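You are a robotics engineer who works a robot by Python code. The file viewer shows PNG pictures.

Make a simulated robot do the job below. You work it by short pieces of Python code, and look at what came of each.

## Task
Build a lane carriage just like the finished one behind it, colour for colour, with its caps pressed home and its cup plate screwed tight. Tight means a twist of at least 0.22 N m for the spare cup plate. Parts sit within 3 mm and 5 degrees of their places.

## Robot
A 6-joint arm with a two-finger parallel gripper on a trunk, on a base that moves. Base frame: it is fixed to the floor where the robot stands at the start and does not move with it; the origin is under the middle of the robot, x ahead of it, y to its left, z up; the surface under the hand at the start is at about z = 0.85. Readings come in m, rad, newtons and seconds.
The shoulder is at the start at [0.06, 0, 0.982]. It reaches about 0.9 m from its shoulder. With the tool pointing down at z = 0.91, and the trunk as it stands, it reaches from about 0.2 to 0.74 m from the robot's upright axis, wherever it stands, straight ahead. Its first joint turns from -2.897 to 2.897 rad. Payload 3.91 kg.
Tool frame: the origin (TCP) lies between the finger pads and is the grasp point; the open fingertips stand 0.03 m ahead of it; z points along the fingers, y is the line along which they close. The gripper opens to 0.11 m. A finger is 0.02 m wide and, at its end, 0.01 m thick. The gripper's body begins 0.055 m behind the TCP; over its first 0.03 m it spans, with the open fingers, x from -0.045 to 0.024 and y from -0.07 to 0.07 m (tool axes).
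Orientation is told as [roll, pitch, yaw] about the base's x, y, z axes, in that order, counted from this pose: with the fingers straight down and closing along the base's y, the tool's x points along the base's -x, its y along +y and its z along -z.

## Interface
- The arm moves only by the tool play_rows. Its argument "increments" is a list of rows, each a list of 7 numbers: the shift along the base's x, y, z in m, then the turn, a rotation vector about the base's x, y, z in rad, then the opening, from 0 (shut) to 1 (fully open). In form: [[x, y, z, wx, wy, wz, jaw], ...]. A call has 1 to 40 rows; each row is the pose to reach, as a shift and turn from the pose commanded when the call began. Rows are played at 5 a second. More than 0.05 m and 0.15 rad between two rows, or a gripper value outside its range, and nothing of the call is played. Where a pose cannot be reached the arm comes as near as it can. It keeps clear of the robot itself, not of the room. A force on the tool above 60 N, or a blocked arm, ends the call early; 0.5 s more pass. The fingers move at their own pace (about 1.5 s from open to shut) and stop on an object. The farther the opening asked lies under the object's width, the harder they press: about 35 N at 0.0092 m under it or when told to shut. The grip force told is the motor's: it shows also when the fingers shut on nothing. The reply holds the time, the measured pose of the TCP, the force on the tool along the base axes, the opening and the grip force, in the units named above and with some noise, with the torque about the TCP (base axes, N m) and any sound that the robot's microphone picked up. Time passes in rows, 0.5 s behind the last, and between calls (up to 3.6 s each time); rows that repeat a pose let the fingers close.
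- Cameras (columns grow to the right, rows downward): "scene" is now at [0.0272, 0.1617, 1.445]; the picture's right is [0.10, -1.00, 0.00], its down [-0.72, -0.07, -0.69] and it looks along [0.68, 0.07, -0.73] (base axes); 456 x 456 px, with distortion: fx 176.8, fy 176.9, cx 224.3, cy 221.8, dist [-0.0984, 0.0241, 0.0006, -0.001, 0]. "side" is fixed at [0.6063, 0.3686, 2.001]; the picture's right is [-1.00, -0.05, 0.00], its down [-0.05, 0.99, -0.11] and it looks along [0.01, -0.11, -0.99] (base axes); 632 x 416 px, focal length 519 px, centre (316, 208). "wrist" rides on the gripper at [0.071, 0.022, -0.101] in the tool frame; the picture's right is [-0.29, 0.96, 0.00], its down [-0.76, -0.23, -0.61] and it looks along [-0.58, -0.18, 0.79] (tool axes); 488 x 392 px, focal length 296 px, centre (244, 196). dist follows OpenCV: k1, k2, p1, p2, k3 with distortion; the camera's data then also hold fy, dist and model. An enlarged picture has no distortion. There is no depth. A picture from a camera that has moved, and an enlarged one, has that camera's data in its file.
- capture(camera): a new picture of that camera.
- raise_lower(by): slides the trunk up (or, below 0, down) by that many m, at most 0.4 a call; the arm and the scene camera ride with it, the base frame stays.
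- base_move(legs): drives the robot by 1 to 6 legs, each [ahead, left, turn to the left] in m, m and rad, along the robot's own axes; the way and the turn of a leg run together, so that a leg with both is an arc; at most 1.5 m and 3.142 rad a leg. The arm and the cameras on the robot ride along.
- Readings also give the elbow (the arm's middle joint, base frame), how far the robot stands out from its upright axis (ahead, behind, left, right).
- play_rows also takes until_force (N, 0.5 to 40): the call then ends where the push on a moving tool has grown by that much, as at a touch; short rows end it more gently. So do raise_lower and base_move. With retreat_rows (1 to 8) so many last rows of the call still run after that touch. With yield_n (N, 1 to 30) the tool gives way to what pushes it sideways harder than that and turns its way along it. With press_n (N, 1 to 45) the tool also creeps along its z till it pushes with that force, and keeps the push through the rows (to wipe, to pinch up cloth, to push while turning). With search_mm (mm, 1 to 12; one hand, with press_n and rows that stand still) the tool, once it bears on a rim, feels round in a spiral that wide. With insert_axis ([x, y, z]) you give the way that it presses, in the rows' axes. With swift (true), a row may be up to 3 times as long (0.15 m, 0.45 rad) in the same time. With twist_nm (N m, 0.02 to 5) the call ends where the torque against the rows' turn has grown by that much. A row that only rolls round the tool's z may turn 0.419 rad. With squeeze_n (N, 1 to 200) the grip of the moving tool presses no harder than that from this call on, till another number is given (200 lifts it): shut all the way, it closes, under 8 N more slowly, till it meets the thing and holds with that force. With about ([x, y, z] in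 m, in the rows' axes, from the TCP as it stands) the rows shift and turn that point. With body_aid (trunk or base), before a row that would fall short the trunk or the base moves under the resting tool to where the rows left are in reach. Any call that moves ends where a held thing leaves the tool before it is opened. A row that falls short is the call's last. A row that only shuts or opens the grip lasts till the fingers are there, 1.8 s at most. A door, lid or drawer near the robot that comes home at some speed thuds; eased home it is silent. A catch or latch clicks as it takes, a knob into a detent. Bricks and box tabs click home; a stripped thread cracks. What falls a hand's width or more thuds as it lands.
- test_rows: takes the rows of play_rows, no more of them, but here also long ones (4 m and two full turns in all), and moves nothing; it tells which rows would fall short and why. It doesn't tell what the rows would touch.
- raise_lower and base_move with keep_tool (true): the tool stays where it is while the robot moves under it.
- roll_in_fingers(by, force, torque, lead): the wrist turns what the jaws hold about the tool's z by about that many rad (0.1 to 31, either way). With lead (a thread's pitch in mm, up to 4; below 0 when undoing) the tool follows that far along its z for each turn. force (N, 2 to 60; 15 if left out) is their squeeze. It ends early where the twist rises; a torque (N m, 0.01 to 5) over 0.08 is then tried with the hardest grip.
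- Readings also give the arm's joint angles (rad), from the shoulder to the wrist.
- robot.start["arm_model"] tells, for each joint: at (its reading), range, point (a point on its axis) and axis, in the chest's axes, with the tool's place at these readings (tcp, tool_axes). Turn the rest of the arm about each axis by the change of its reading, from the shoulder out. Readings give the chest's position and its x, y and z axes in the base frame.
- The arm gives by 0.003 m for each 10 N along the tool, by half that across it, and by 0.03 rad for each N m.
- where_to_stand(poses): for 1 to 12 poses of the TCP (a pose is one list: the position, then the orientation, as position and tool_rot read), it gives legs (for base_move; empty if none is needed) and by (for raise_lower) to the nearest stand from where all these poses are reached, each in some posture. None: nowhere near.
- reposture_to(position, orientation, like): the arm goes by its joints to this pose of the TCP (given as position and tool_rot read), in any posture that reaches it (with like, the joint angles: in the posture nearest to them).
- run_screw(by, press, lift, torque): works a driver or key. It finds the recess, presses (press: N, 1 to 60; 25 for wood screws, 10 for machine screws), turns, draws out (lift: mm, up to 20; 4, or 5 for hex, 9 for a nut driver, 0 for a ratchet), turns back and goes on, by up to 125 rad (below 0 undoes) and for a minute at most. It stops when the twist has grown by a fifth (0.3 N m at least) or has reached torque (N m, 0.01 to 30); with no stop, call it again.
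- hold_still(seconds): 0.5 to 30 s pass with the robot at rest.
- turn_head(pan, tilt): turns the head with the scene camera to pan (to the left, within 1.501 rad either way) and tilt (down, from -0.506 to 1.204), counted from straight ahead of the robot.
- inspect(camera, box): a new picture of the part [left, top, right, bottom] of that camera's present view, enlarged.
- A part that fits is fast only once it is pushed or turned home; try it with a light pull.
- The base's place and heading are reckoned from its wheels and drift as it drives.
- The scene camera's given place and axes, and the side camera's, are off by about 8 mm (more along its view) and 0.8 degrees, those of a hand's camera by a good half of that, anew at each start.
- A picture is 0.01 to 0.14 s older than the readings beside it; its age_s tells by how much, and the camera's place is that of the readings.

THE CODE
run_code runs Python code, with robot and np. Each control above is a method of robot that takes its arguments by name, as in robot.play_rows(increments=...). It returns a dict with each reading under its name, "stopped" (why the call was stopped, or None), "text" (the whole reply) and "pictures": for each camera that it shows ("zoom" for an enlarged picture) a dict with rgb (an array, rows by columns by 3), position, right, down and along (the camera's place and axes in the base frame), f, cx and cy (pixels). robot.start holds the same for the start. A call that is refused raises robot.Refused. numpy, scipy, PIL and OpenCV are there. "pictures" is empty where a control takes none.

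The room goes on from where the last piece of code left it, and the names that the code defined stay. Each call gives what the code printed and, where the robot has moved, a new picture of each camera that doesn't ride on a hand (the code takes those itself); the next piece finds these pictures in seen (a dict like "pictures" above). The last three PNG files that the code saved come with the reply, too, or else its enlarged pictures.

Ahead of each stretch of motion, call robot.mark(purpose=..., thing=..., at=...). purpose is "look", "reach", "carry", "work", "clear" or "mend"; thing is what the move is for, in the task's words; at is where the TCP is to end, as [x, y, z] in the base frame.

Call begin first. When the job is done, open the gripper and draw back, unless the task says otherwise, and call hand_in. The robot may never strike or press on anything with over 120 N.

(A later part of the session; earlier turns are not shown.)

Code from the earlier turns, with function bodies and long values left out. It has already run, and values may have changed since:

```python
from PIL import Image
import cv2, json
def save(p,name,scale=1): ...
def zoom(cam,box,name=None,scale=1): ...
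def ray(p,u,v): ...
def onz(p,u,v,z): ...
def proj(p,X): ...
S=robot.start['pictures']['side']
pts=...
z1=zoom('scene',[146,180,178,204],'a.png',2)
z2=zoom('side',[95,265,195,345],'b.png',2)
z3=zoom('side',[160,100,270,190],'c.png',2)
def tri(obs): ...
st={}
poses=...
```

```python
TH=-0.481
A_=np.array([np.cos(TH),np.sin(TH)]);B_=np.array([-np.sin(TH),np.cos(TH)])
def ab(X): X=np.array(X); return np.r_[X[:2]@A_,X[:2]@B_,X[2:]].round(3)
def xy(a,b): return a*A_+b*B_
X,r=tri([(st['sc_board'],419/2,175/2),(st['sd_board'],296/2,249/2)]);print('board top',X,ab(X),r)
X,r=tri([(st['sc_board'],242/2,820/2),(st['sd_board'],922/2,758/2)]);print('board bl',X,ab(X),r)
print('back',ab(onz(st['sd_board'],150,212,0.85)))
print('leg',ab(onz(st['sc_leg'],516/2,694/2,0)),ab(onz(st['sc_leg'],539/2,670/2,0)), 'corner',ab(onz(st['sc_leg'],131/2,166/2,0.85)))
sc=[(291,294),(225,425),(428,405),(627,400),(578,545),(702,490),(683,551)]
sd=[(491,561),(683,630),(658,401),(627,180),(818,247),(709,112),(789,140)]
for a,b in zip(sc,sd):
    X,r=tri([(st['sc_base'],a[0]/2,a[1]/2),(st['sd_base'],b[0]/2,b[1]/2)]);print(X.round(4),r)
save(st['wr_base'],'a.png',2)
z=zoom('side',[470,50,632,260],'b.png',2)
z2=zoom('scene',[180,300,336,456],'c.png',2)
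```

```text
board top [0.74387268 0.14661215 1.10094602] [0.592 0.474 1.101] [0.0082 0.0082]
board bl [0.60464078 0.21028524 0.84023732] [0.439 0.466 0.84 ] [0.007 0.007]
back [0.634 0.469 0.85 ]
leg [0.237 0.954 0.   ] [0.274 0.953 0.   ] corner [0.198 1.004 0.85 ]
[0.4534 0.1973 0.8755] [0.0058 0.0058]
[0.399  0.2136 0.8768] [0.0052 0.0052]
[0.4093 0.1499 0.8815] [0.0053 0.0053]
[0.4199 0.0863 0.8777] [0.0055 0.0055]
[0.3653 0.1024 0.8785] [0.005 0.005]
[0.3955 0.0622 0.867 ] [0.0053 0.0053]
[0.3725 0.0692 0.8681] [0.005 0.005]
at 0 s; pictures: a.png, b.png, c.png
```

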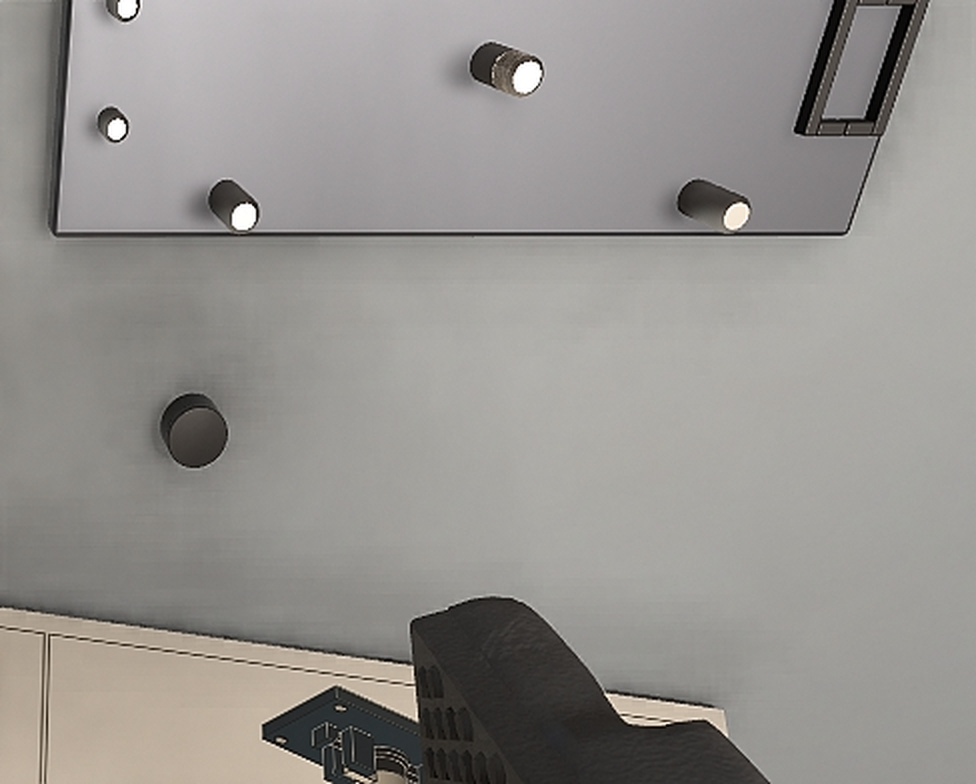

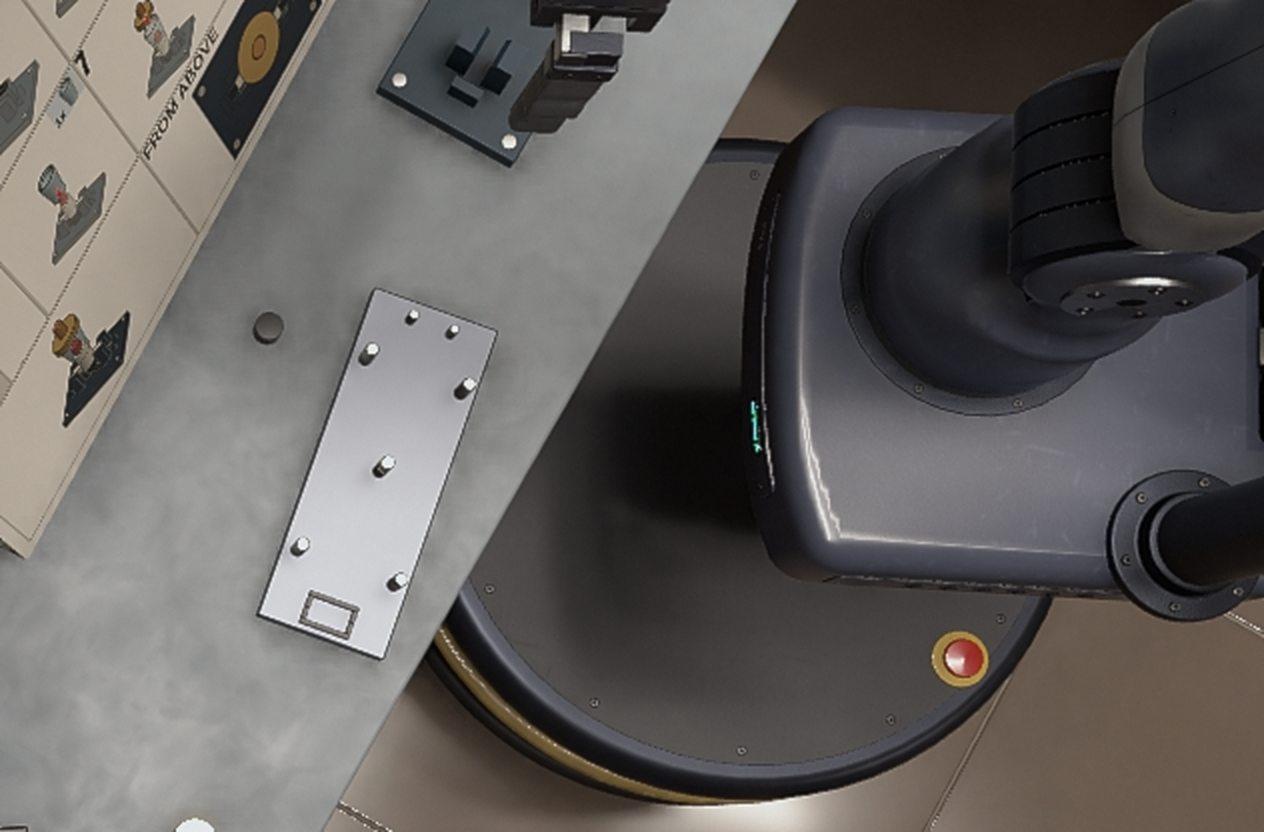

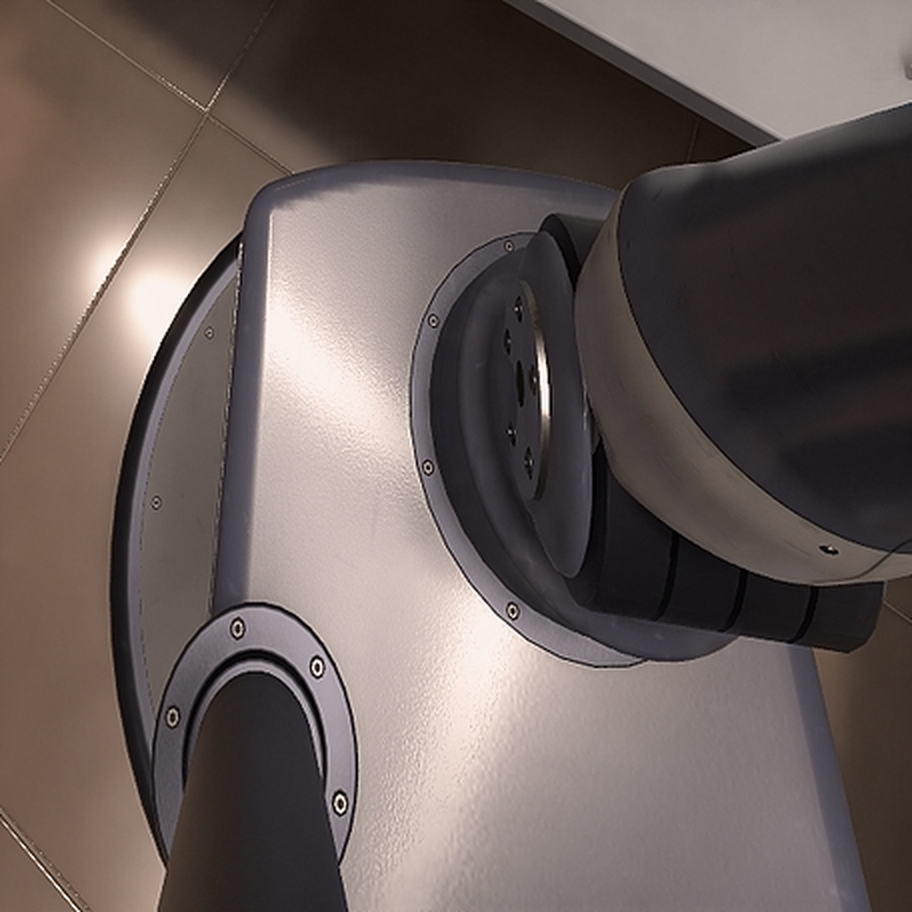

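```python
for zz in (0.75,0.79,0.815):
    print(zz,[onz(z,u/2,v/2,zz).round(3)[:2] for u,v in [(741,350),(748,250),(775,165),(835,108),(748,480),(770,555),(810,580)]])
ring=np.array([onz(z,u/2,v/2,0.815) for u,v in [(944,155),(867,214),(855,310),(919,388),(1018,403)]])
def circ(P):
    P=np.array(P)[:,:2];A=np.c_[2*P,np.ones(len(P))];s=np.linalg.lstsq(A,(P**2).sum(1),rcond=None)[0];return s[:2],np.sqrt(s[2]+s[:2]@s[:2])
print('ring',circ(ring))
ring2=np.array([onz(z2,u/2,v/2,0.815) for u,v in [(509,246),(433,321),(428,467),(513,610)]]);print('ring scene',circ(ring2))
print('chest scene',[onz(z2,u/2,v/2,0.80).round(3)[:2] for u,v in [(400,160),(480,163),(300,172),(590,185)]])
print('edge scene',[ab(onz(z2,u/2,v/2,0.85)) for u,v in [(525,0),(775,139)]])
print('edge',[ab(onz(z,u/2,v/2,0.85)) for u,v in [(797,0),(322,831)]], ab(onz(S,305,415,0.85)))
sc=[(291,294),(428,405),(627,400),(702,490)]
sd=[(491,561),(658,401),(627,180),(709,112)]
wr=[(736,215),(526,77),(243,216),(116,129)]
for a,b,c in zip(sc,sd,wr):
    X,r=tri([(st['sc_base'],a[0]/2,a[1]/2),(st['wr_base'],c[0]/2,c[1]/2)]);print(X.round(4),r, onz(st['sd_base'],b[0]/2,b[1]/2,X[2]).round(4))
zz=zoom('side',[420,0,632,90],'a.png',2)
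zz2=zoom('scene',[270,55,430,215],'b.png',2)
```

```text
0.75 [array([0.171, 0.036]), array([ 0.167, -0.028]), array([ 0.151, -0.083]), array([ 0.114, -0.122]), array([0.165, 0.118]), array([0.151, 0.164]), array([0.126, 0.178])]
0.79 [array([0.185, 0.047]), array([ 0.181, -0.015]), array([ 0.166, -0.069]), array([ 0.13 , -0.107]), array([0.179, 0.126]), array([0.166, 0.171]), array([0.142, 0.184])]
0.815 [array([0.193, 0.054]), array([ 0.19 , -0.007]), array([ 0.175, -0.06 ]), array([ 0.139, -0.097]), array([0.188, 0.131]), array([0.175, 0.175]), array([0.151, 0.188])]
ring (array([0.05227953, 0.00297667]), np.float64(0.07708908101321704))
ring scene (array([0.04940881, 0.00709821]), np.float64(0.07596730818765147))
chest scene [array([0.161, 0.091]), array([0.165, 0.042]), array([0.149, 0.152]), array([ 0.159, -0.024])]
edge scene [array([0.212, 0.129, 0.85 ]), array([ 0.217, -0.022,  0.85 ])]
edge [array([ 0.224, -0.049,  0.85 ]), array([0.224, 0.51 , 0.85 ])] [0.225 0.894 0.85 ]
[0.481  0.2059 0.8364] [0.0005 0.0005] [0.4495 0.1855 0.8364]
[0.4333 0.1543 0.8434] [0.0002 0.0002] [0.4036 0.137  0.8434]
[0.4453 0.0861 0.8376] [0.001 0.001] [0.4139 0.0704 0.8376]
[0.4185 0.06   0.8274] [0.0012 0.0012] [0.3886 0.0458 0.8274]
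at 0 s; pictures: a.png, b.png
```

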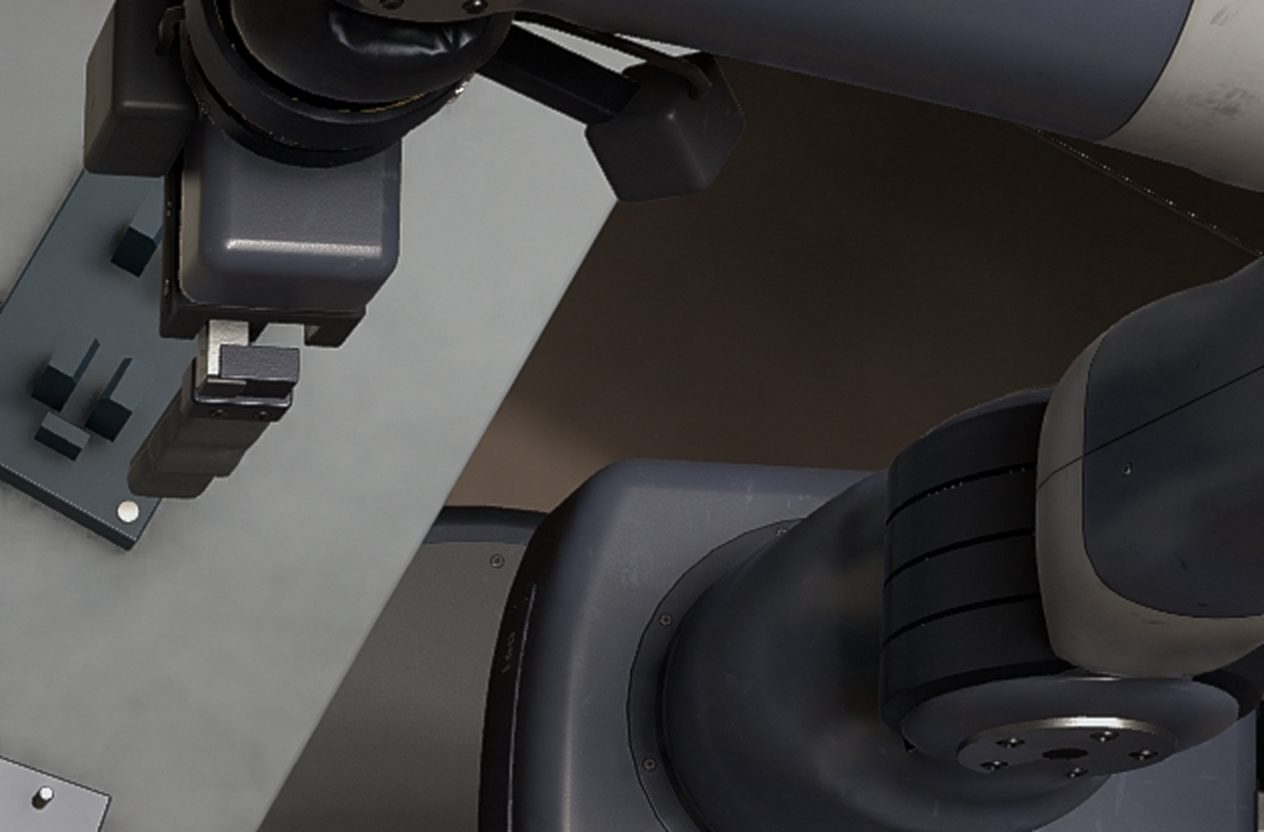

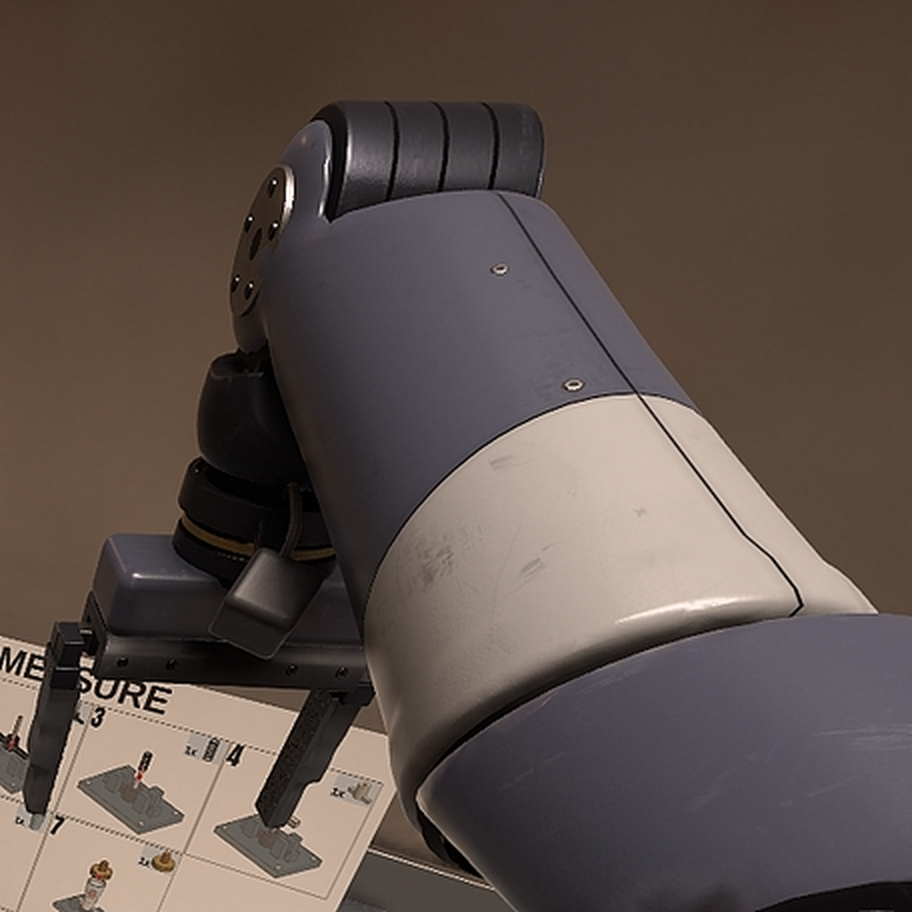

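```python
for i in range(4):
    r=robot.capture(camera='wrist'); p=r['pictures']['wrist']
    print(r.keys() if i==0 else '',p['position'],p['right'],p['along'])
print(r['text'])
fl=zoom('wrist',[60,150,200,290],'a.png',2)
fr=zoom('wrist',[325,95,465,225],'b.png',2)
print({a:b for a,b in fl.items() if a!='rgb'})
```

```text
dict_keys(['stopped', 'text', 'taken', 'pictures']) [0.3415 0.0141 1.2953] [ 2.897e-01  9.571e-01 -3.000e-04] [ 0.5824 -0.1766 -0.7935]
 [0.3415 0.0141 1.2953] [ 2.897e-01  9.571e-01 -3.000e-04] [ 0.5824 -0.1766 -0.7935]
 [0.3415 0.0141 1.2953] [ 2.897e-01  9.571e-01 -3.000e-04] [ 0.5824 -0.1766 -0.7935]
 [0.3415 0.0141 1.2953] [ 2.897e-01  9.571e-01 -3.000e-04] [ 0.5824 -0.1766 -0.7935]
taken
{'position': array([0.3415, 0.0141, 1.2953]), 'right': array([ 2.897e-01,  9.571e-01, -3.000e-04]), 'down': array([ 0.7595, -0.2297,  0.6086]), 'along': array([ 0.5824, -0.1766, -0.7935]), 'f': 829.6, 'cx': 563.2, 'cy': 128.8, 'age_s': 0.051}
at 0 s; pictures: a.png, b.png
```

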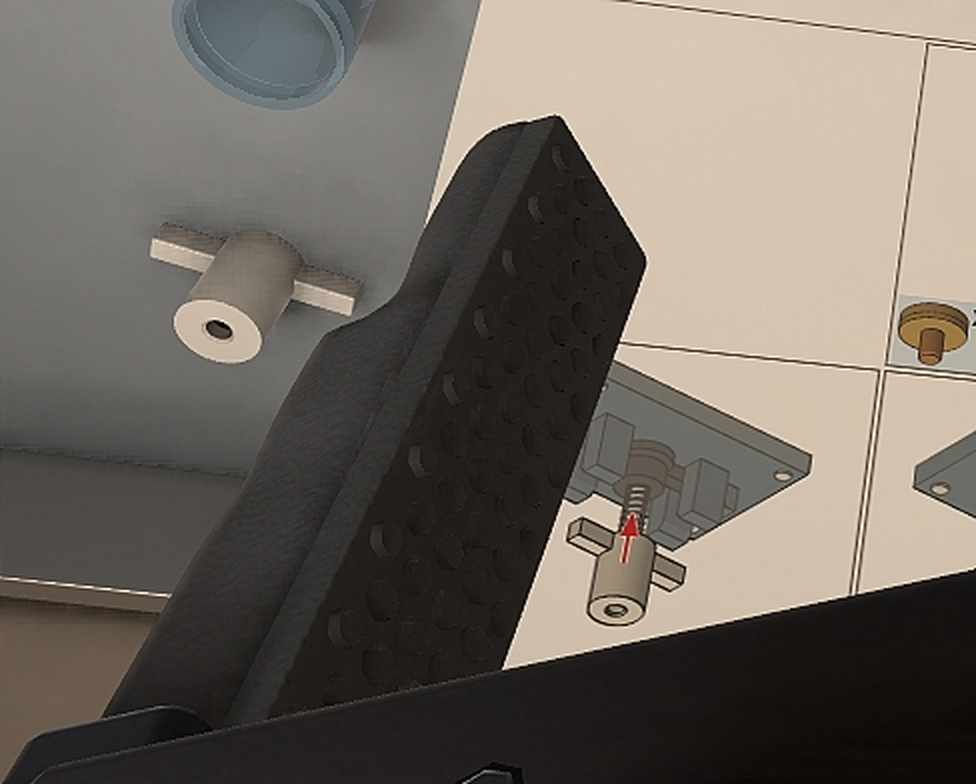

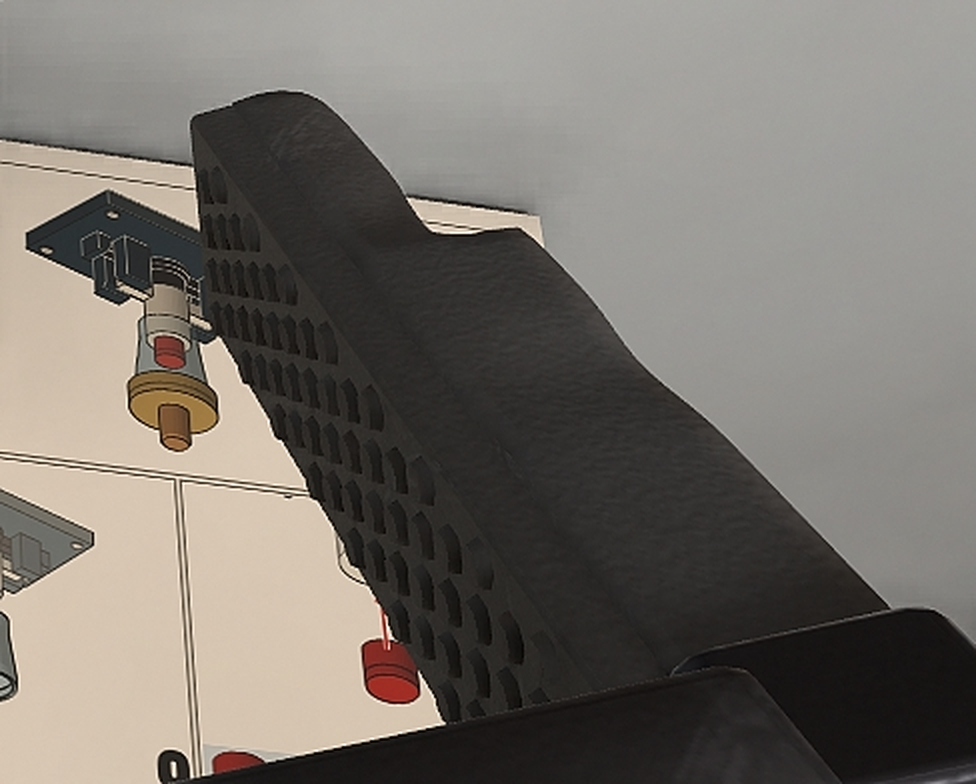

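```python
tgt=xy(0.010,0.635); th=TH
V=np.array([[np.sin(th)/th,-(1-np.cos(th))/th],[(1-np.cos(th))/th,np.sin(th)/th]])
leg=np.linalg.solve(V,tgt); print(tgt,leg)
endtcp=list(xy(0.010+0.412,0.635-0.009))+[1.195]
robot.mark(purpose='reach',thing='carriage parts on the table',at=[float(v) for v in endtcp])
r=robot.base_move(legs=[[float(leg[0]),float(leg[1]),th]])
print(r['text'])
```

```text
[0.3026582  0.55832161] [0.16252395 0.62030468]
time_s: 3.6
position: [0.6619, 0.3512, 1.1946]
tool_rot: [-0.002, 0.0, -0.465]
wrist_force: [-0.6, 0.3, 0.1]
moment: [0.02, 0.0, 0.0]
width: 0.1102
gripper_force: 0.0
joint angles: [0.03, 0.134, 0.0, 1.189, 0.0, 1.819, -0.028]
elbow: [0.3683, 0.5122, 1.3464]
trunk travel left (down, up): [-0.422, 0.168]
robot x, y, heading: [0.3004, 0.5428, -0.46]
stands out: [0.457, 0.296, 0.296, 0.296]
chest position: [0.2986, 0.5451, 0.9816]
chest axes: [[0.8936, -0.4488, -0.0003], [0.4488, 0.8936, -0.0002], [0.0003, 0.0001, 1.0]]
head pan, tilt: [0.096, 0.813]
at 4 s; pictures: scene, side
```

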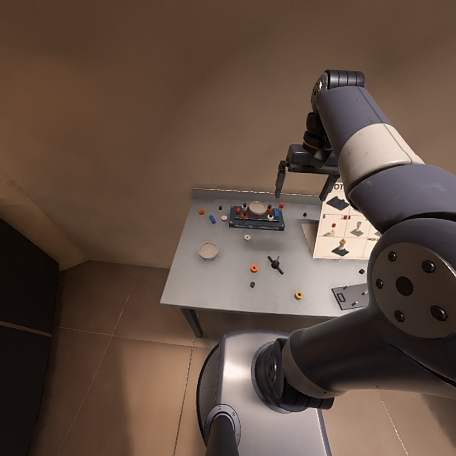

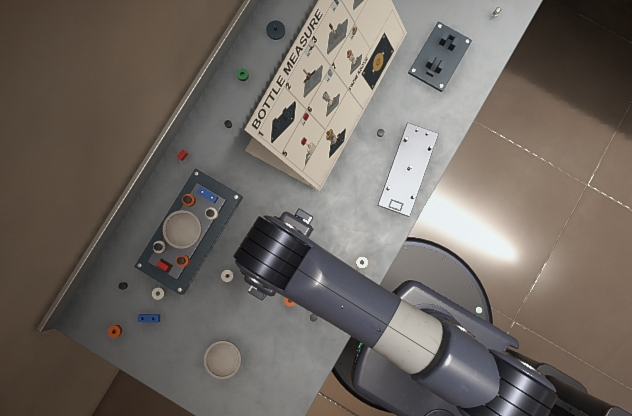

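```python
last=r
s1={}
s1['sc_model']=zoom('scene',[225,190,290,235],'a.png',2)
s1['sc_parts']=zoom('scene',[185,195,325,310],'b.png',2)
s1['wr']=robot.capture(camera='wrist')['pictures']['wrist']; save(s1['wr'],'c.png',2)
for k,p in s1.items(): print(k,{a:b for a,b in p.items() if a!='rgb'})
```

```text
sc_model {'position': array([0.3952, 0.6774, 1.4451]), 'right': array([-3.618e-01, -9.323e-01,  2.000e-04]), 'down': array([-0.678 ,  0.263 , -0.6864]), 'along': array([ 0.6399, -0.2485, -0.7272]), 'f': 1218.5, 'cx': -5.2, 'cy': 293.5, 'age_s': 0.025}
sc_parts {'position': array([0.3952, 0.6774, 1.4451]), 'right': array([-3.618e-01, -9.323e-01,  2.000e-04]), 'down': array([-0.678 ,  0.263 , -0.6864]), 'along': array([ 0.6399, -0.2485, -0.7272]), 'f': 548.9, 'cx': 125.2, 'cy': 126.6, 'age_s': 0.025}
wr {'position': array([0.6087, 0.4046, 1.296 ]), 'right': array([0.6887, 0.7251, 0.0014]), 'down': array([ 0.5752, -0.5476,  0.6077]), 'along': array([ 0.4414, -0.4178, -0.7942]), 'f': 296.3, 'cx': 244.0, 'cy': 196.0, 'age_s': 0.037}
at 4 s; pictures: a.png, b.png, c.png
```

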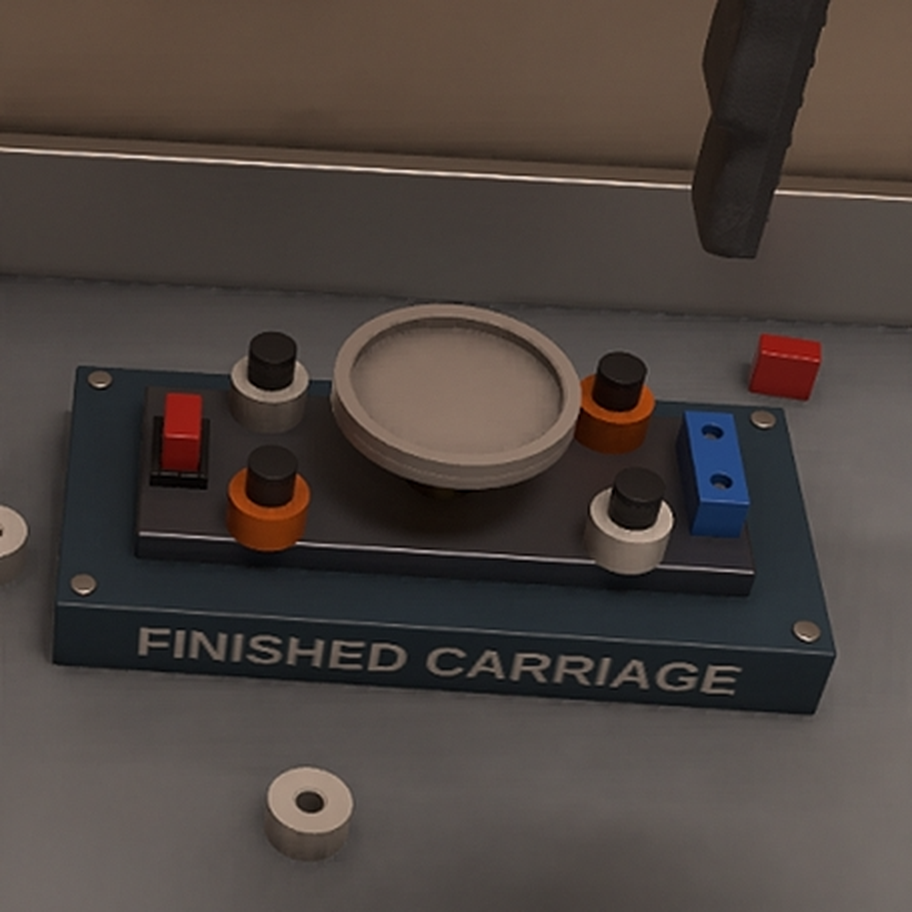

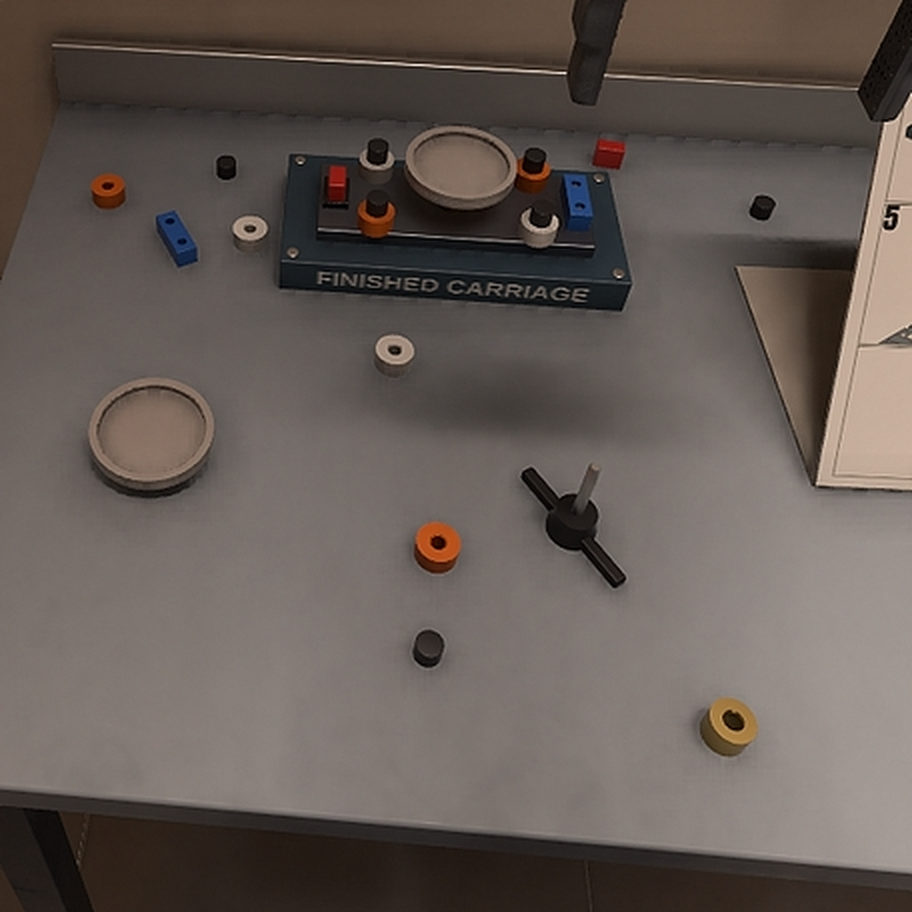

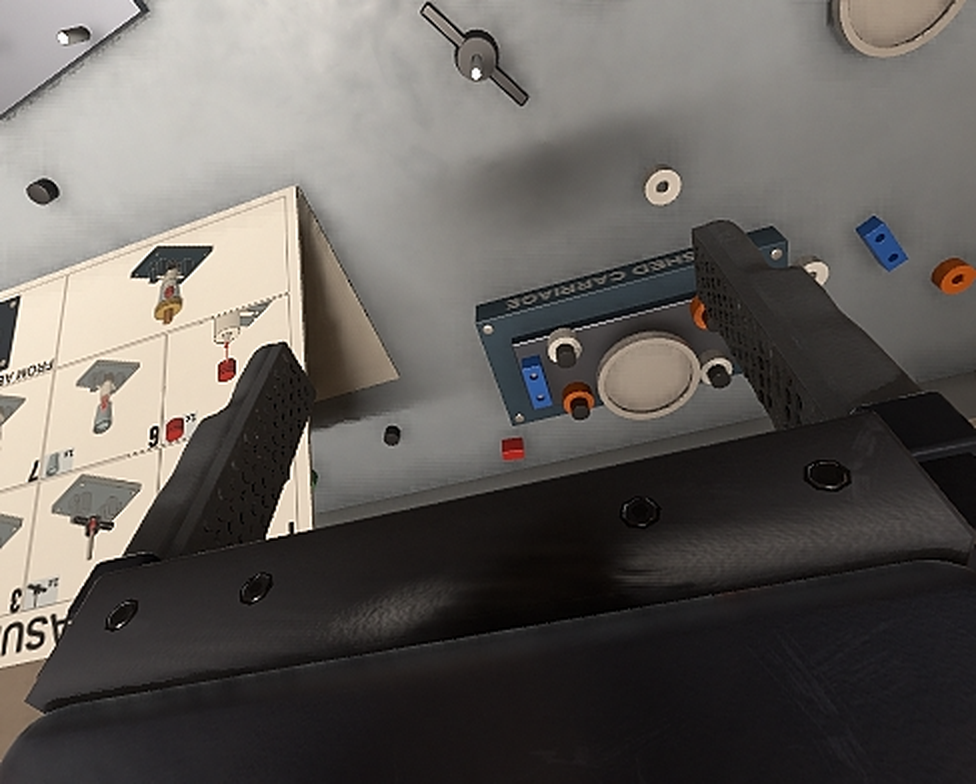

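```python
from scipy.optimize import least_squares
from scipy.spatial.transform import Rotation as Rot
OBS=[]  # (cam, stand, pic, name, u, v, sigma_px)
def add(cam,stand,p,d,s=2,sig=0.6):
    q={a:b for a,b in p.items() if a!='rgb'}
    for k,(u,v) in d.items(): OBS.append((cam,stand,q,k,u/s,v/s,sig))
add('scene',0,st['sc_parts'],dict(or2=(454,124),bh1=(479,173),bh2=(470,194),cap3=(608,139),wh2=(559,206),cup=(250,333),wh1=(584,361),or1=(430,532),cap2=(324,604),spacer=(542,779),ptip=(583,478)))
add('scene',0,st['sc_model'],dict(sFL=(135,425),sFR=(638,617),sBR=(781,481)))
add('scene',0,st['sc_base'],dict(pBL=(291,294),pFL=(225,425),stud=(428,405),pBR=(627,400),pFR=(578,545),dB=(702,490),dF=(683,551),cap1=(661,313)))
add('scene',0,st['sc_board'],dict(btop=(419,175),bbl=(242,820)))
add('wrist',0,st['wr_base'],dict(pBL=(736,215),stud=(526,77),pBR=(243,216),dB=(116,129),cap1=(197,437)))
add('scene',1,s1['sc_parts'],dict(or2=(107,186),bh1=(170,221),bh2=(182,241),cap3=(226,162),wh2=(249,229),cup=(151,427),wh1=(394,350),or1=(438,542),cap2=(429,645),spacer=(733,720),ptip=(595,467),cap4=(764,203),red=(610,146),bbl=(816,485),bback=(735,267)))
add('scene',1,s1['sc_model'],dict(sBL=(100,379),sBR=(762,419),sFL=(83,584),sFR=(806,630),wh1=(310,802),red=(790,346)))
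add('wrist',1,s1['wr'],dict(pBL=(63,38),ptip=(476,73),cap1=(39,192),wh1=(663,187),bh2=(880,238),bh1=(893,257),or2=(957,277),sFR=(488,329),sBR=(519,418),sFL=(776,254),cap4=(391,438),red=(512,454),bbl=(297,186),bback=(399,377)))
add('side',0,zoom('side',[90,230,390,400]),dict(cup=(279,302),wh1=(289,126),ptip=(441,95),or1=(421.5,177),cap2=(471,213.5),spacer=(573.5,97)),s=1)
add('side',0,zoom('side',[95,265,195,345]),dict(cap3=(393,218),wh2=(766,298),bh1=(604,556),bh2=(721,558),or2=(310,693),sFL=(991,256)))
add('side',0,zoom('side',[160,100,270,190]),dict(cap4=(751,217),red=(318,500),sBR=(459,679),btop=(905,275),bback=(909,470)))
add('side',0,st['sd_model'],dict(wh1=(951,726),sFR=(1018,128),sBL=(286,645)))
add('side',0,st['sd_base'],dict(pBL=(491,561),pFL=(683,630),stud=(658,401),pBR=(627,180),pFR=(818,247),dB=(709,112),dF=(789,140),cap1=(426,134)))
add('side',0,st['sd_board'],dict(bbl=(922,758)))
def corr(p,c,odo=None):
    R=np.c_[p['right'],p['down'],p['along']]
    U,_,Vt=np.linalg.svd(R);R=U@Vt
    pos=p['position']+R@c[:3]; R=R@Rot.from_rotvec(c[3:6]).as_matrix()
    if odo is not None:
        Q=Rot.from_rotvec([0,0,odo[2]]).as_matrix(); pos=Q@pos+np.r_[odo[:2],0]; R=Q@R
    q=dict(p); q.update(position=pos,right=R[:,0],down=R[:,1],along=R[:,2]); return q
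def bundle(verbose=True):
    global CAL,P,ODO
    names=sorted({o[3] for o in OBS})
    X0=[]
    for n in names:
        o=[o for o in OBS if o[3]==n][0]; X0.append(onz(o[2],o[4],o[5],0.87))
    def unpack(x): return dict(side=x[0:6],scene=x[6:12],wrist=x[12:18]),x[18:21],dict(zip(names,x[21:].reshape(-1,3)))
    def res(x):
        cal,odo,PP=unpack(x);out=[]
        for cam,stand,p,k,u,v,sig in OBS:
            q=corr(p,cal[cam],odo if stand==0 else None)
            dist=np.linalg.norm(PP[k]-q['position'])
            out+=list((proj(q,PP[k])-[u,v])/np.hypot(sig,0.0003*p['f']/dist))
        out+=list(x[0:3]/0.008)+list(x[3:6]/0.012)+list(x[6:9]/0.008)+list(x[9:12]/0.012)+list(x[12:15]/0.004)+list(x[15:18]/0.007)+list(odo/0.02)
        for grp in (['or1','or2','wh1','wh2'],['cap1','cap2','cap3','cap4'],['sFL','sFR','sBL','sBR'],['pFL','pFR','pBL','pBR'],['dB','dF'],['bh1','bh2']):
            zs=np.array([PP[g][2] for g in grp]); out+=list((zs-zs.mean())/0.0003)
        return np.array(out)
    s=least_squares(res,np.r_[np.zeros(21),np.ravel(X0)],loss='soft_l1',x_scale=0.01)
    CAL,ODO,P=unpack(s.x)
    sd=np.sqrt(np.diag(np.linalg.inv(s.jac.T@s.jac)))
    if verbose:
        print('rms',np.sqrt(np.mean(s.fun**2)))
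        for i,k in enumerate(CAL): print(k,(CAL[k]*1000).round(1),(sd[6*i:6*i+6]*1000).round(1))
        print('odo',ODO.round(4))
        for i,k in enumerate(names): print(k,P[k].round(4),(sd[21+3*i:24+3*i]*1000).round(1),ab(P[k]))
    return s
s=bundle()
```

```text
rms 0.4670707438598757
side [-9.4  0.7  1.5 -1.3 -5.4 -7.1] [7.6 5.  7.2 3.4 4.5 6. ]
scene [ 3.8  0.2  6.2 18.5 10.2  4.5] [4.2 4.4 5.1 1.9 4.5 4.4]
wrist [-0.2 -1.3 -3.9 -7.3  4.1  1.1] [3.5 3.7 5.6 4.4 4.3 4.9]
odo [-0.0035 -0.014   0.0065]
bback [0.7931 0.1159 0.8414] [5.3 6.4 9.1] [0.649 0.47  0.841]
bbl [0.6175 0.1967 0.8429] [4.5 5.6 8.9] [0.456 0.46  0.843]
bh1 [0.9826 0.5024 0.8567] [6.5 4.6 8.8] [0.639 0.9   0.857]
bh2 [0.9583 0.5012 0.8568] [6.3 4.6 8.8] [0.618 0.888 0.857]
btop [0.7552 0.1337 1.105 ] [5.1 6.1 6.4] [0.608 0.468 1.105]
cap1 [0.4882 0.0551 0.8515] [4.9 6.8 8.8] [0.407 0.275 0.852]
cap2 [0.6125 0.4766 0.8517] [4.3 4.2 8.8] [0.322 0.706 0.852]
cap3 [1.036  0.4362 0.8517] [7.  4.9 8.8] [0.717 0.866 0.852]
cap4 [0.8352 0.0578 0.8516] [5.7 7.  8.8] [0.714 0.438 0.852]
cup [0.8006 0.5762 0.8638] [5.1 4.3 8.7] [0.443 0.881 0.864]
dB [0.4087 0.0463 0.8632] [5.2 6.9 8.7] [0.341 0.23  0.863]
dF [0.3856 0.0532 0.8633] [5.3 6.9 8.7] [0.317 0.226 0.863]
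or1 [0.6659 0.4421 0.8536] [4.4 4.3 8.7] [0.386 0.7   0.854]
or2 [1.042  0.5349 0.8536] [7.  4.8 8.7] [0.676 0.956 0.854]
pBL [0.4658 0.1828 0.8745] [4.7 5.8 8.5] [0.328 0.378 0.874]
pBR [0.4331 0.0708 0.8744] [5.  6.7 8.5] [0.351 0.263 0.874]
pFL [0.4112 0.1988 0.8745] [4.8 5.7 8.5] [0.273 0.366 0.874]
pFR [0.378  0.0868 0.8744] [5.2 6.6 8.5] [0.295 0.252 0.874]
ptip [0.6501 0.357  0.907 ] [4.4 4.6 8.2] [0.411 0.617 0.907]
red [0.9324 0.1363 0.8589] [6.3 6.4 8.8] [0.764 0.552 0.859]
sBL [0.9961 0.3882 0.8714] [6.6 4.9 8.6] [0.703 0.805 0.871]
sBR [0.8912 0.1799 0.8713] [5.9 6.  8.6] [0.707 0.572 0.871]
sFL [0.9042 0.4344 0.8715] [5.8 4.6 8.6] [0.601 0.803 0.871]
sFR [0.7995 0.2259 0.8713] [5.2 5.5 8.6] [0.604 0.57  0.871]
spacer [0.5143 0.3498 0.8574] [4.3 4.7 8.7] [0.294 0.548 0.857]
stud [0.422  0.1348 0.8786] [4.9 6.2 8.5] [0.312 0.315 0.879]
wh1 [0.8073 0.3991 0.8536] [5.1 4.5 8.7] [0.531 0.727 0.854]
wh2 [0.9552 0.4475 0.8536] [6.2 4.7 8.7] [0.64  0.839 0.854]
at 4 s; pictures: 042_zoom.png, 043_zoom.png, 044_zoom.png
```

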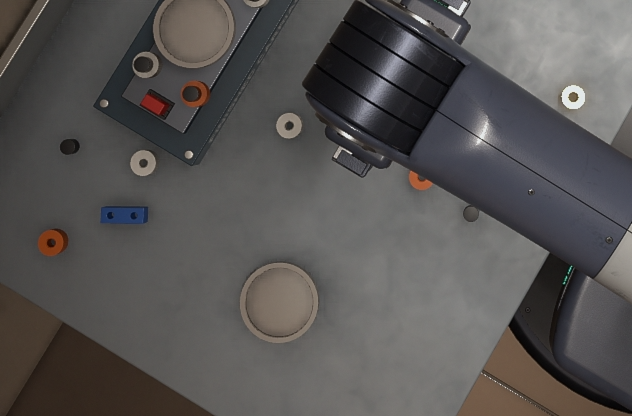

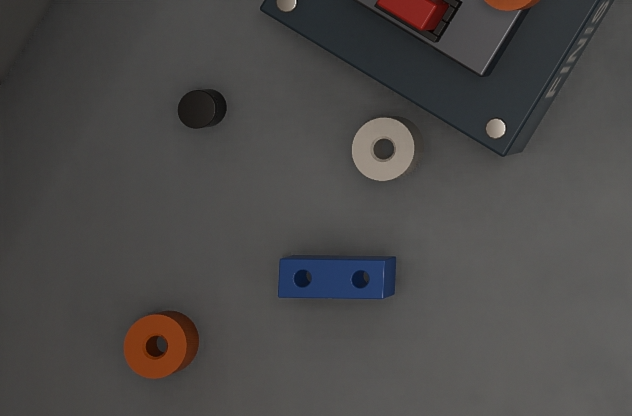

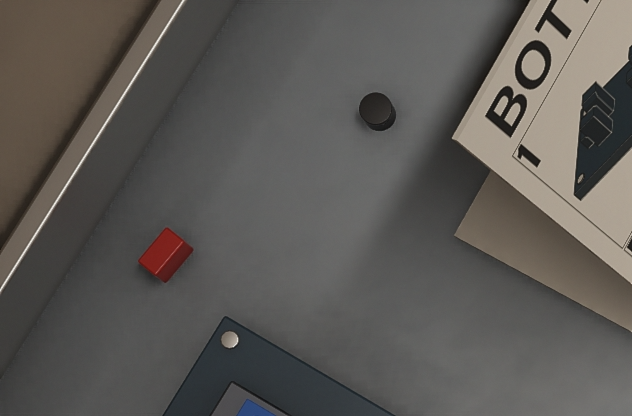

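```python
R0=np.diag([-1.,1,-1])
w0=robot.start['pictures']['wrist']
def camR(p):
    R=np.c_[p['right'],p['down'],p['along']];U,_,Vt=np.linalg.svd(R);return U@Vt
R_tc=R0.T@camR(w0); t_tc=np.array([0.071,0.022,-0.101])
def tool_from(p):
    R=camR(p)@R_tc.T; return p['position']-R@t_tc,R
def wcap(): return robot.capture(camera='wrist')['pictures']['wrist']
def now(): return tool_from(wcap())
def Ryaw(yaw,pitch=0.0,roll=0.0): return Rot.from_euler('xyz',[roll,pitch,yaw]).as_matrix()@R0
def rpy(R): return Rot.from_matrix(R@R0.T).as_euler('xyz')
def row(p,R,jaw,p0,Rr): return [float(v) for v in np.r_[np.array(p)-p0,Rot.from_matrix(R@Rr.T).as_rotvec(),np.clip(jaw,0,1)]]
p0,Rr=now();print(p0,rpy(Rr))
for k in ['red','or2','cap3','cap4','spacer']:
    rows=[row(P[k]+[0,0,0.08],Ryaw(TH),0.5,p0,Rr),row(P[k]+[0,0,0.02],Ryaw(TH),0.5,p0,Rr)]
    print(k,robot.test_rows(increments=rows)['text'])
```

```text
[0.66229519 0.35325984 1.19491714] [ 0.00196788  0.00056023 -0.46576736]
red would fall short: row 1, 2 (row 1: joint 3 at its end (1 is at the shoulder); short by 0.024 m and 0.0 rad; the last pose is in reach with the trunk moved by 0.05 m; with body_aid the robot looks for a place from which the rows are in reach)
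or2 would fall short: row 1 (row 1: joint 3 at its end (1 is at the shoulder); short by 0.011 m and 0.0 rad; another posture of the arm reaches the last pose; with body_aid the robot looks for a place from which the rows are in reach)
cap3 would fall short: row 1 (row 1: joint 3 at its end (1 is at the shoulder); short by 0.009 m and 0.0 rad; another posture of the arm reaches the last pose; with body_aid the robot looks for a place from which the rows are in reach)
cap4 every row is in reach
spacer every row is in reach
at 4 s; pictures: scene, side
```

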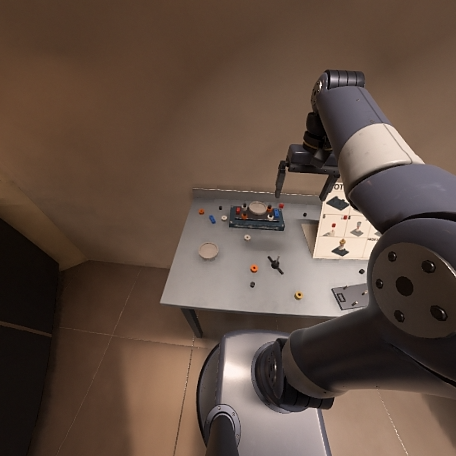

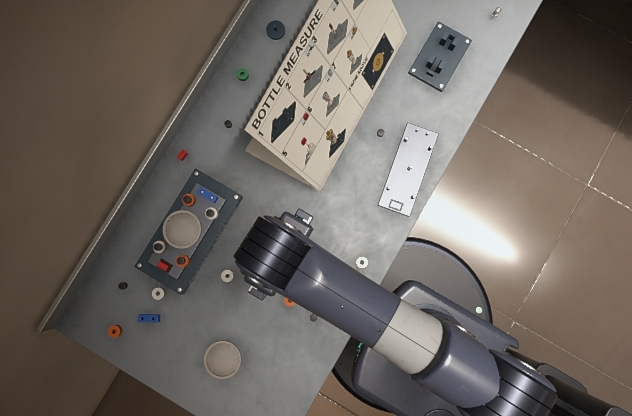

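```python
from scipy.ndimage import map_coordinates, gaussian_filter
SZ=dict(wrist=(488,392),side=(632,416),scene=(456,456))
def projd(p,X):
    if 'dist' not in p: return proj(p,X)
    d=np.array(X)-p['position'];x=d@p['right']/(d@p['along']);y=d@p['down']/(d@p['along']);r2=x*x+y*y;k=p['dist']
    g=1+k[0]*r2+k[1]*r2*r2
    return np.array([p['cx']+p['f']*x*g,p['cy']+p['f']*y*g])
def zat(cam,X,size=0.04,full=None,minpx=None):
    if full is None: full=robot.capture(camera=cam)['pictures'][cam]
    q=corr(full,CAL[cam]);u,v=projd(q,X);dep=(np.array(X)-q['position'])@q['along']
    W,H=SZ[cam]
    if dep<=0 or not(0<u<W and 0<v<H): return None
    h=max(size*full['f']/dep,minpx or min(W,H)/6)/2; h=min(h,min(W,H)/2)
    u=np.clip(u,h,W-h);v=np.clip(v,h,H-h)
    return zoom(cam,[int(round(u-h)),int(round(v-h)),int(round(u+h)),int(round(v+h))])
def fitcircle(q,C,R,ws=(0.002,0.001,0.0005),arc=None,fixR=False,n=120,sm=1.0):
    img=gaussian_filter(np.sqrt(q['rgb'].astype(float)+5),(sm,sm,0))
    C=np.array(C,float);ang=np.linspace(0,2*np.pi,n,endpoint=False) if arc is None else np.concatenate([np.linspace(a,b,n//len(arc)) for a,b in arc])
    D=np.c_[np.cos(ang),np.sin(ang),0*ang];H,W=img.shape[:2]
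    for w in ws:
        t=np.linspace(-w,w,61)
        X=C+D[:,None,:]*(R+t)[None,:,None];uv=proj(q,X)
        prof=np.stack([map_coordinates(img[...,c],[uv[...,1]-0.5,uv[...,0]-0.5],order=3,mode='nearest',prefilter=False) for c in range(3)],-1)
        g=np.linalg.norm(np.gradient(prof,axis=1),axis=2)
        i=g.argmax(1);ok=(i>0)&(i<60)&(uv[:,30,0]>2)&(uv[:,30,0]<W-2)&(uv[:,30,1]>2)&(uv[:,30,1]<H-2)
        E=X[np.arange(len(ang)),i][ok]
        if len(E)<10: return None
        f=lambda x:np.linalg.norm(E[:,:2]-x[:2],axis=1)-(R if fixR else x[2])
        s=least_squares(f,[C[0],C[1],R],loss='cauchy',f_scale=w/6,x_scale=0.001)
        C[:2]=s.x[:2];R=R if fixR else s.x[2]
    return dict(C=C,R=R,E=E,mad=np.median(abs(f(s.x))),n=len(E))
def draw(q,items,scale=2):
    im=cv2.resize(q['rgb'],None,fx=scale,fy=scale,interpolation=cv2.INTER_CUBIC)
    for X,col,closed in items:
        uv=(proj(q,np.atleast_2d(X))*scale-0.5)
        if closed is None:
            for a in uv: cv2.circle(im,(int(round(a[0])),int(round(a[1]))),1,col,-1)
        else: cv2.polylines(im,[np.round(uv*16).astype(np.int32)],closed,col,1,cv2.LINE_AA,4)
    return im
def ringpts(C,R,n=90):
    a=np.linspace(0,2*np.pi,n,endpoint=False);return np.array(C)+R*np.c_[np.cos(a),np.sin(a),0*a]
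def sheet(ims,name,cols=3):
    h=max(i.shape[0] for i in ims);w=max(i.shape[1] for i in ims);cols=min(cols,len(ims));rows=-(-len(ims)//cols)
    out=np.zeros((h*rows,w*cols,3),np.uint8)
    for k,i in enumerate(ims): out[k//cols*h:k//cols*h+i.shape[0],k%cols*w:k%cols*w+i.shape[1]]=i
    Image.fromarray(out).save(name)
def coarse(q,C,R,rng=0.003,step=0.00025):
    img=gaussian_filter(np.sqrt(q['rgb'].astype(float)+5),(1.5,1.5,0))
    gy,gx=np.gradient(img,axis=(0,1))
    g=np.arange(-rng,rng+1e-9,step);off=np.array([[a,b,0] for a in g for b in g])
    ring=ringpts(C,R,60);uv=proj(q,ring[None]+off[:,None]);u0=proj(q,ring);tg=np.roll(u0,-1,0)-np.roll(u0,1,0);nn=np.c_[tg[:,1],-tg[:,0]];nn/=np.linalg.norm(nn,axis=1)[:,None]
    sc=0
    for c in range(3):
        co=[uv[...,1]-0.5,uv[...,0]-0.5]
        sc=sc+(map_coordinates(gx[...,c],co,order=1)*nn[:,0]+map_coordinates(gy[...,c],co,order=1)*nn[:,1])**2
    sc=(sc**0.25).mean(1)
    return np.array(C)+off[sc.argmax()]
RAD=dict(wh1=.013,wh2=.013,or1=.013,or2=.013,spacer=.012,cap1=.008,cap2=.008,cap3=.008,cap4=.008,cup=.04,sFL=.004,sFR=.004,sBL=.004,sBR=.004,pBL=.003,pBR=.003,pFL=.003,pFR=.003,stud=.003,dB=.002,dF=.002,ptip=.0025)
ZS=[]
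def observe(cam,names,name='a.png',rng=0.003,cols=3):
    full=robot.capture(camera=cam)['pictures'][cam];ims=[];out={}
    for k in names:
        p=zat(cam,P[k],size=max(RAD[k]*3.2,0.025),full=full)
        if p is None: print(k,'not in view');continue
        q=corr(p,CAL[cam]);C=coarse(q,P[k],RAD[k],rng,step=max(0.00025,rng/16))
        f=fitcircle(q,C,RAD[k],ws=(0.0008,0.0005))
        if f is None: print(k,'no fit');continue
        im=draw(q,[(ringpts(f['C'],f['R']),(0,255,0),True),(f['C'],(255,0,255),None)],1);cv2.putText(im,k,(5,20),0,0.7,(255,255,0),2);ims.append(im)
        u,v=proj(q,f['C']);out[k]=(cam,p,u,v,f);ZS.append((cam,k,p))
        print(k,'d(mm)',((f['C']-P[k])*1000).round(2)[:2],'R %.2f mad %.3f n %d'%(f['R']*1000,f['mad']*1000,f['n']))
    if ims: sheet(ims,name,cols)
    return out
def accept(out,names=None,sig=0.5):
    for k,(cam,p,u,v,f) in out.items():
        if names is None or k in names: add(cam,1,p,{k:(u,v)},s=1,sig=sig)
o1=observe('wrist',['wh1','ptip','pBL','cap1','sFR','or2'],'a.png')
o2=observe('scene',['wh1','or1','spacer','cup','cap2','or2'],'b.png')
```

```text
wh1 d(mm) [1.05 0.46] R 13.14 mad 0.016 n 120
ptip d(mm) [0.8  0.63] R 2.53 mad 0.015 n 120
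pBL d(mm) [-0.53 -0.49] R 2.84 mad 0.013 n 120
cap1 d(mm) [-0.16 -1.33] R 8.00 mad 0.040 n 115
sFR d(mm) [0.81 0.17] R 4.09 mad 0.062 n 120
or2 d(mm) [1.1 0.5] R 13.08 mad 0.020 n 111
wh1 d(mm) [ 0.25 -0.85] R 13.13 mad 0.018 n 120
or1 d(mm) [ 0.09 -0.35] R 13.00 mad 0.020 n 119
spacer d(mm) [ 0.11 -0.41] R 12.01 mad 0.017 n 120
cup d(mm) [-0.38  0.1 ] R 39.67 mad 0.041 n 120
cap2 d(mm) [ 0.21 -0.85] R 7.92 mad 0.042 n 108
or2 d(mm) [ 0.34 -0.98] R 12.99 mad 0.047 n 115
at 4 s; pictures: a.png, b.png
```

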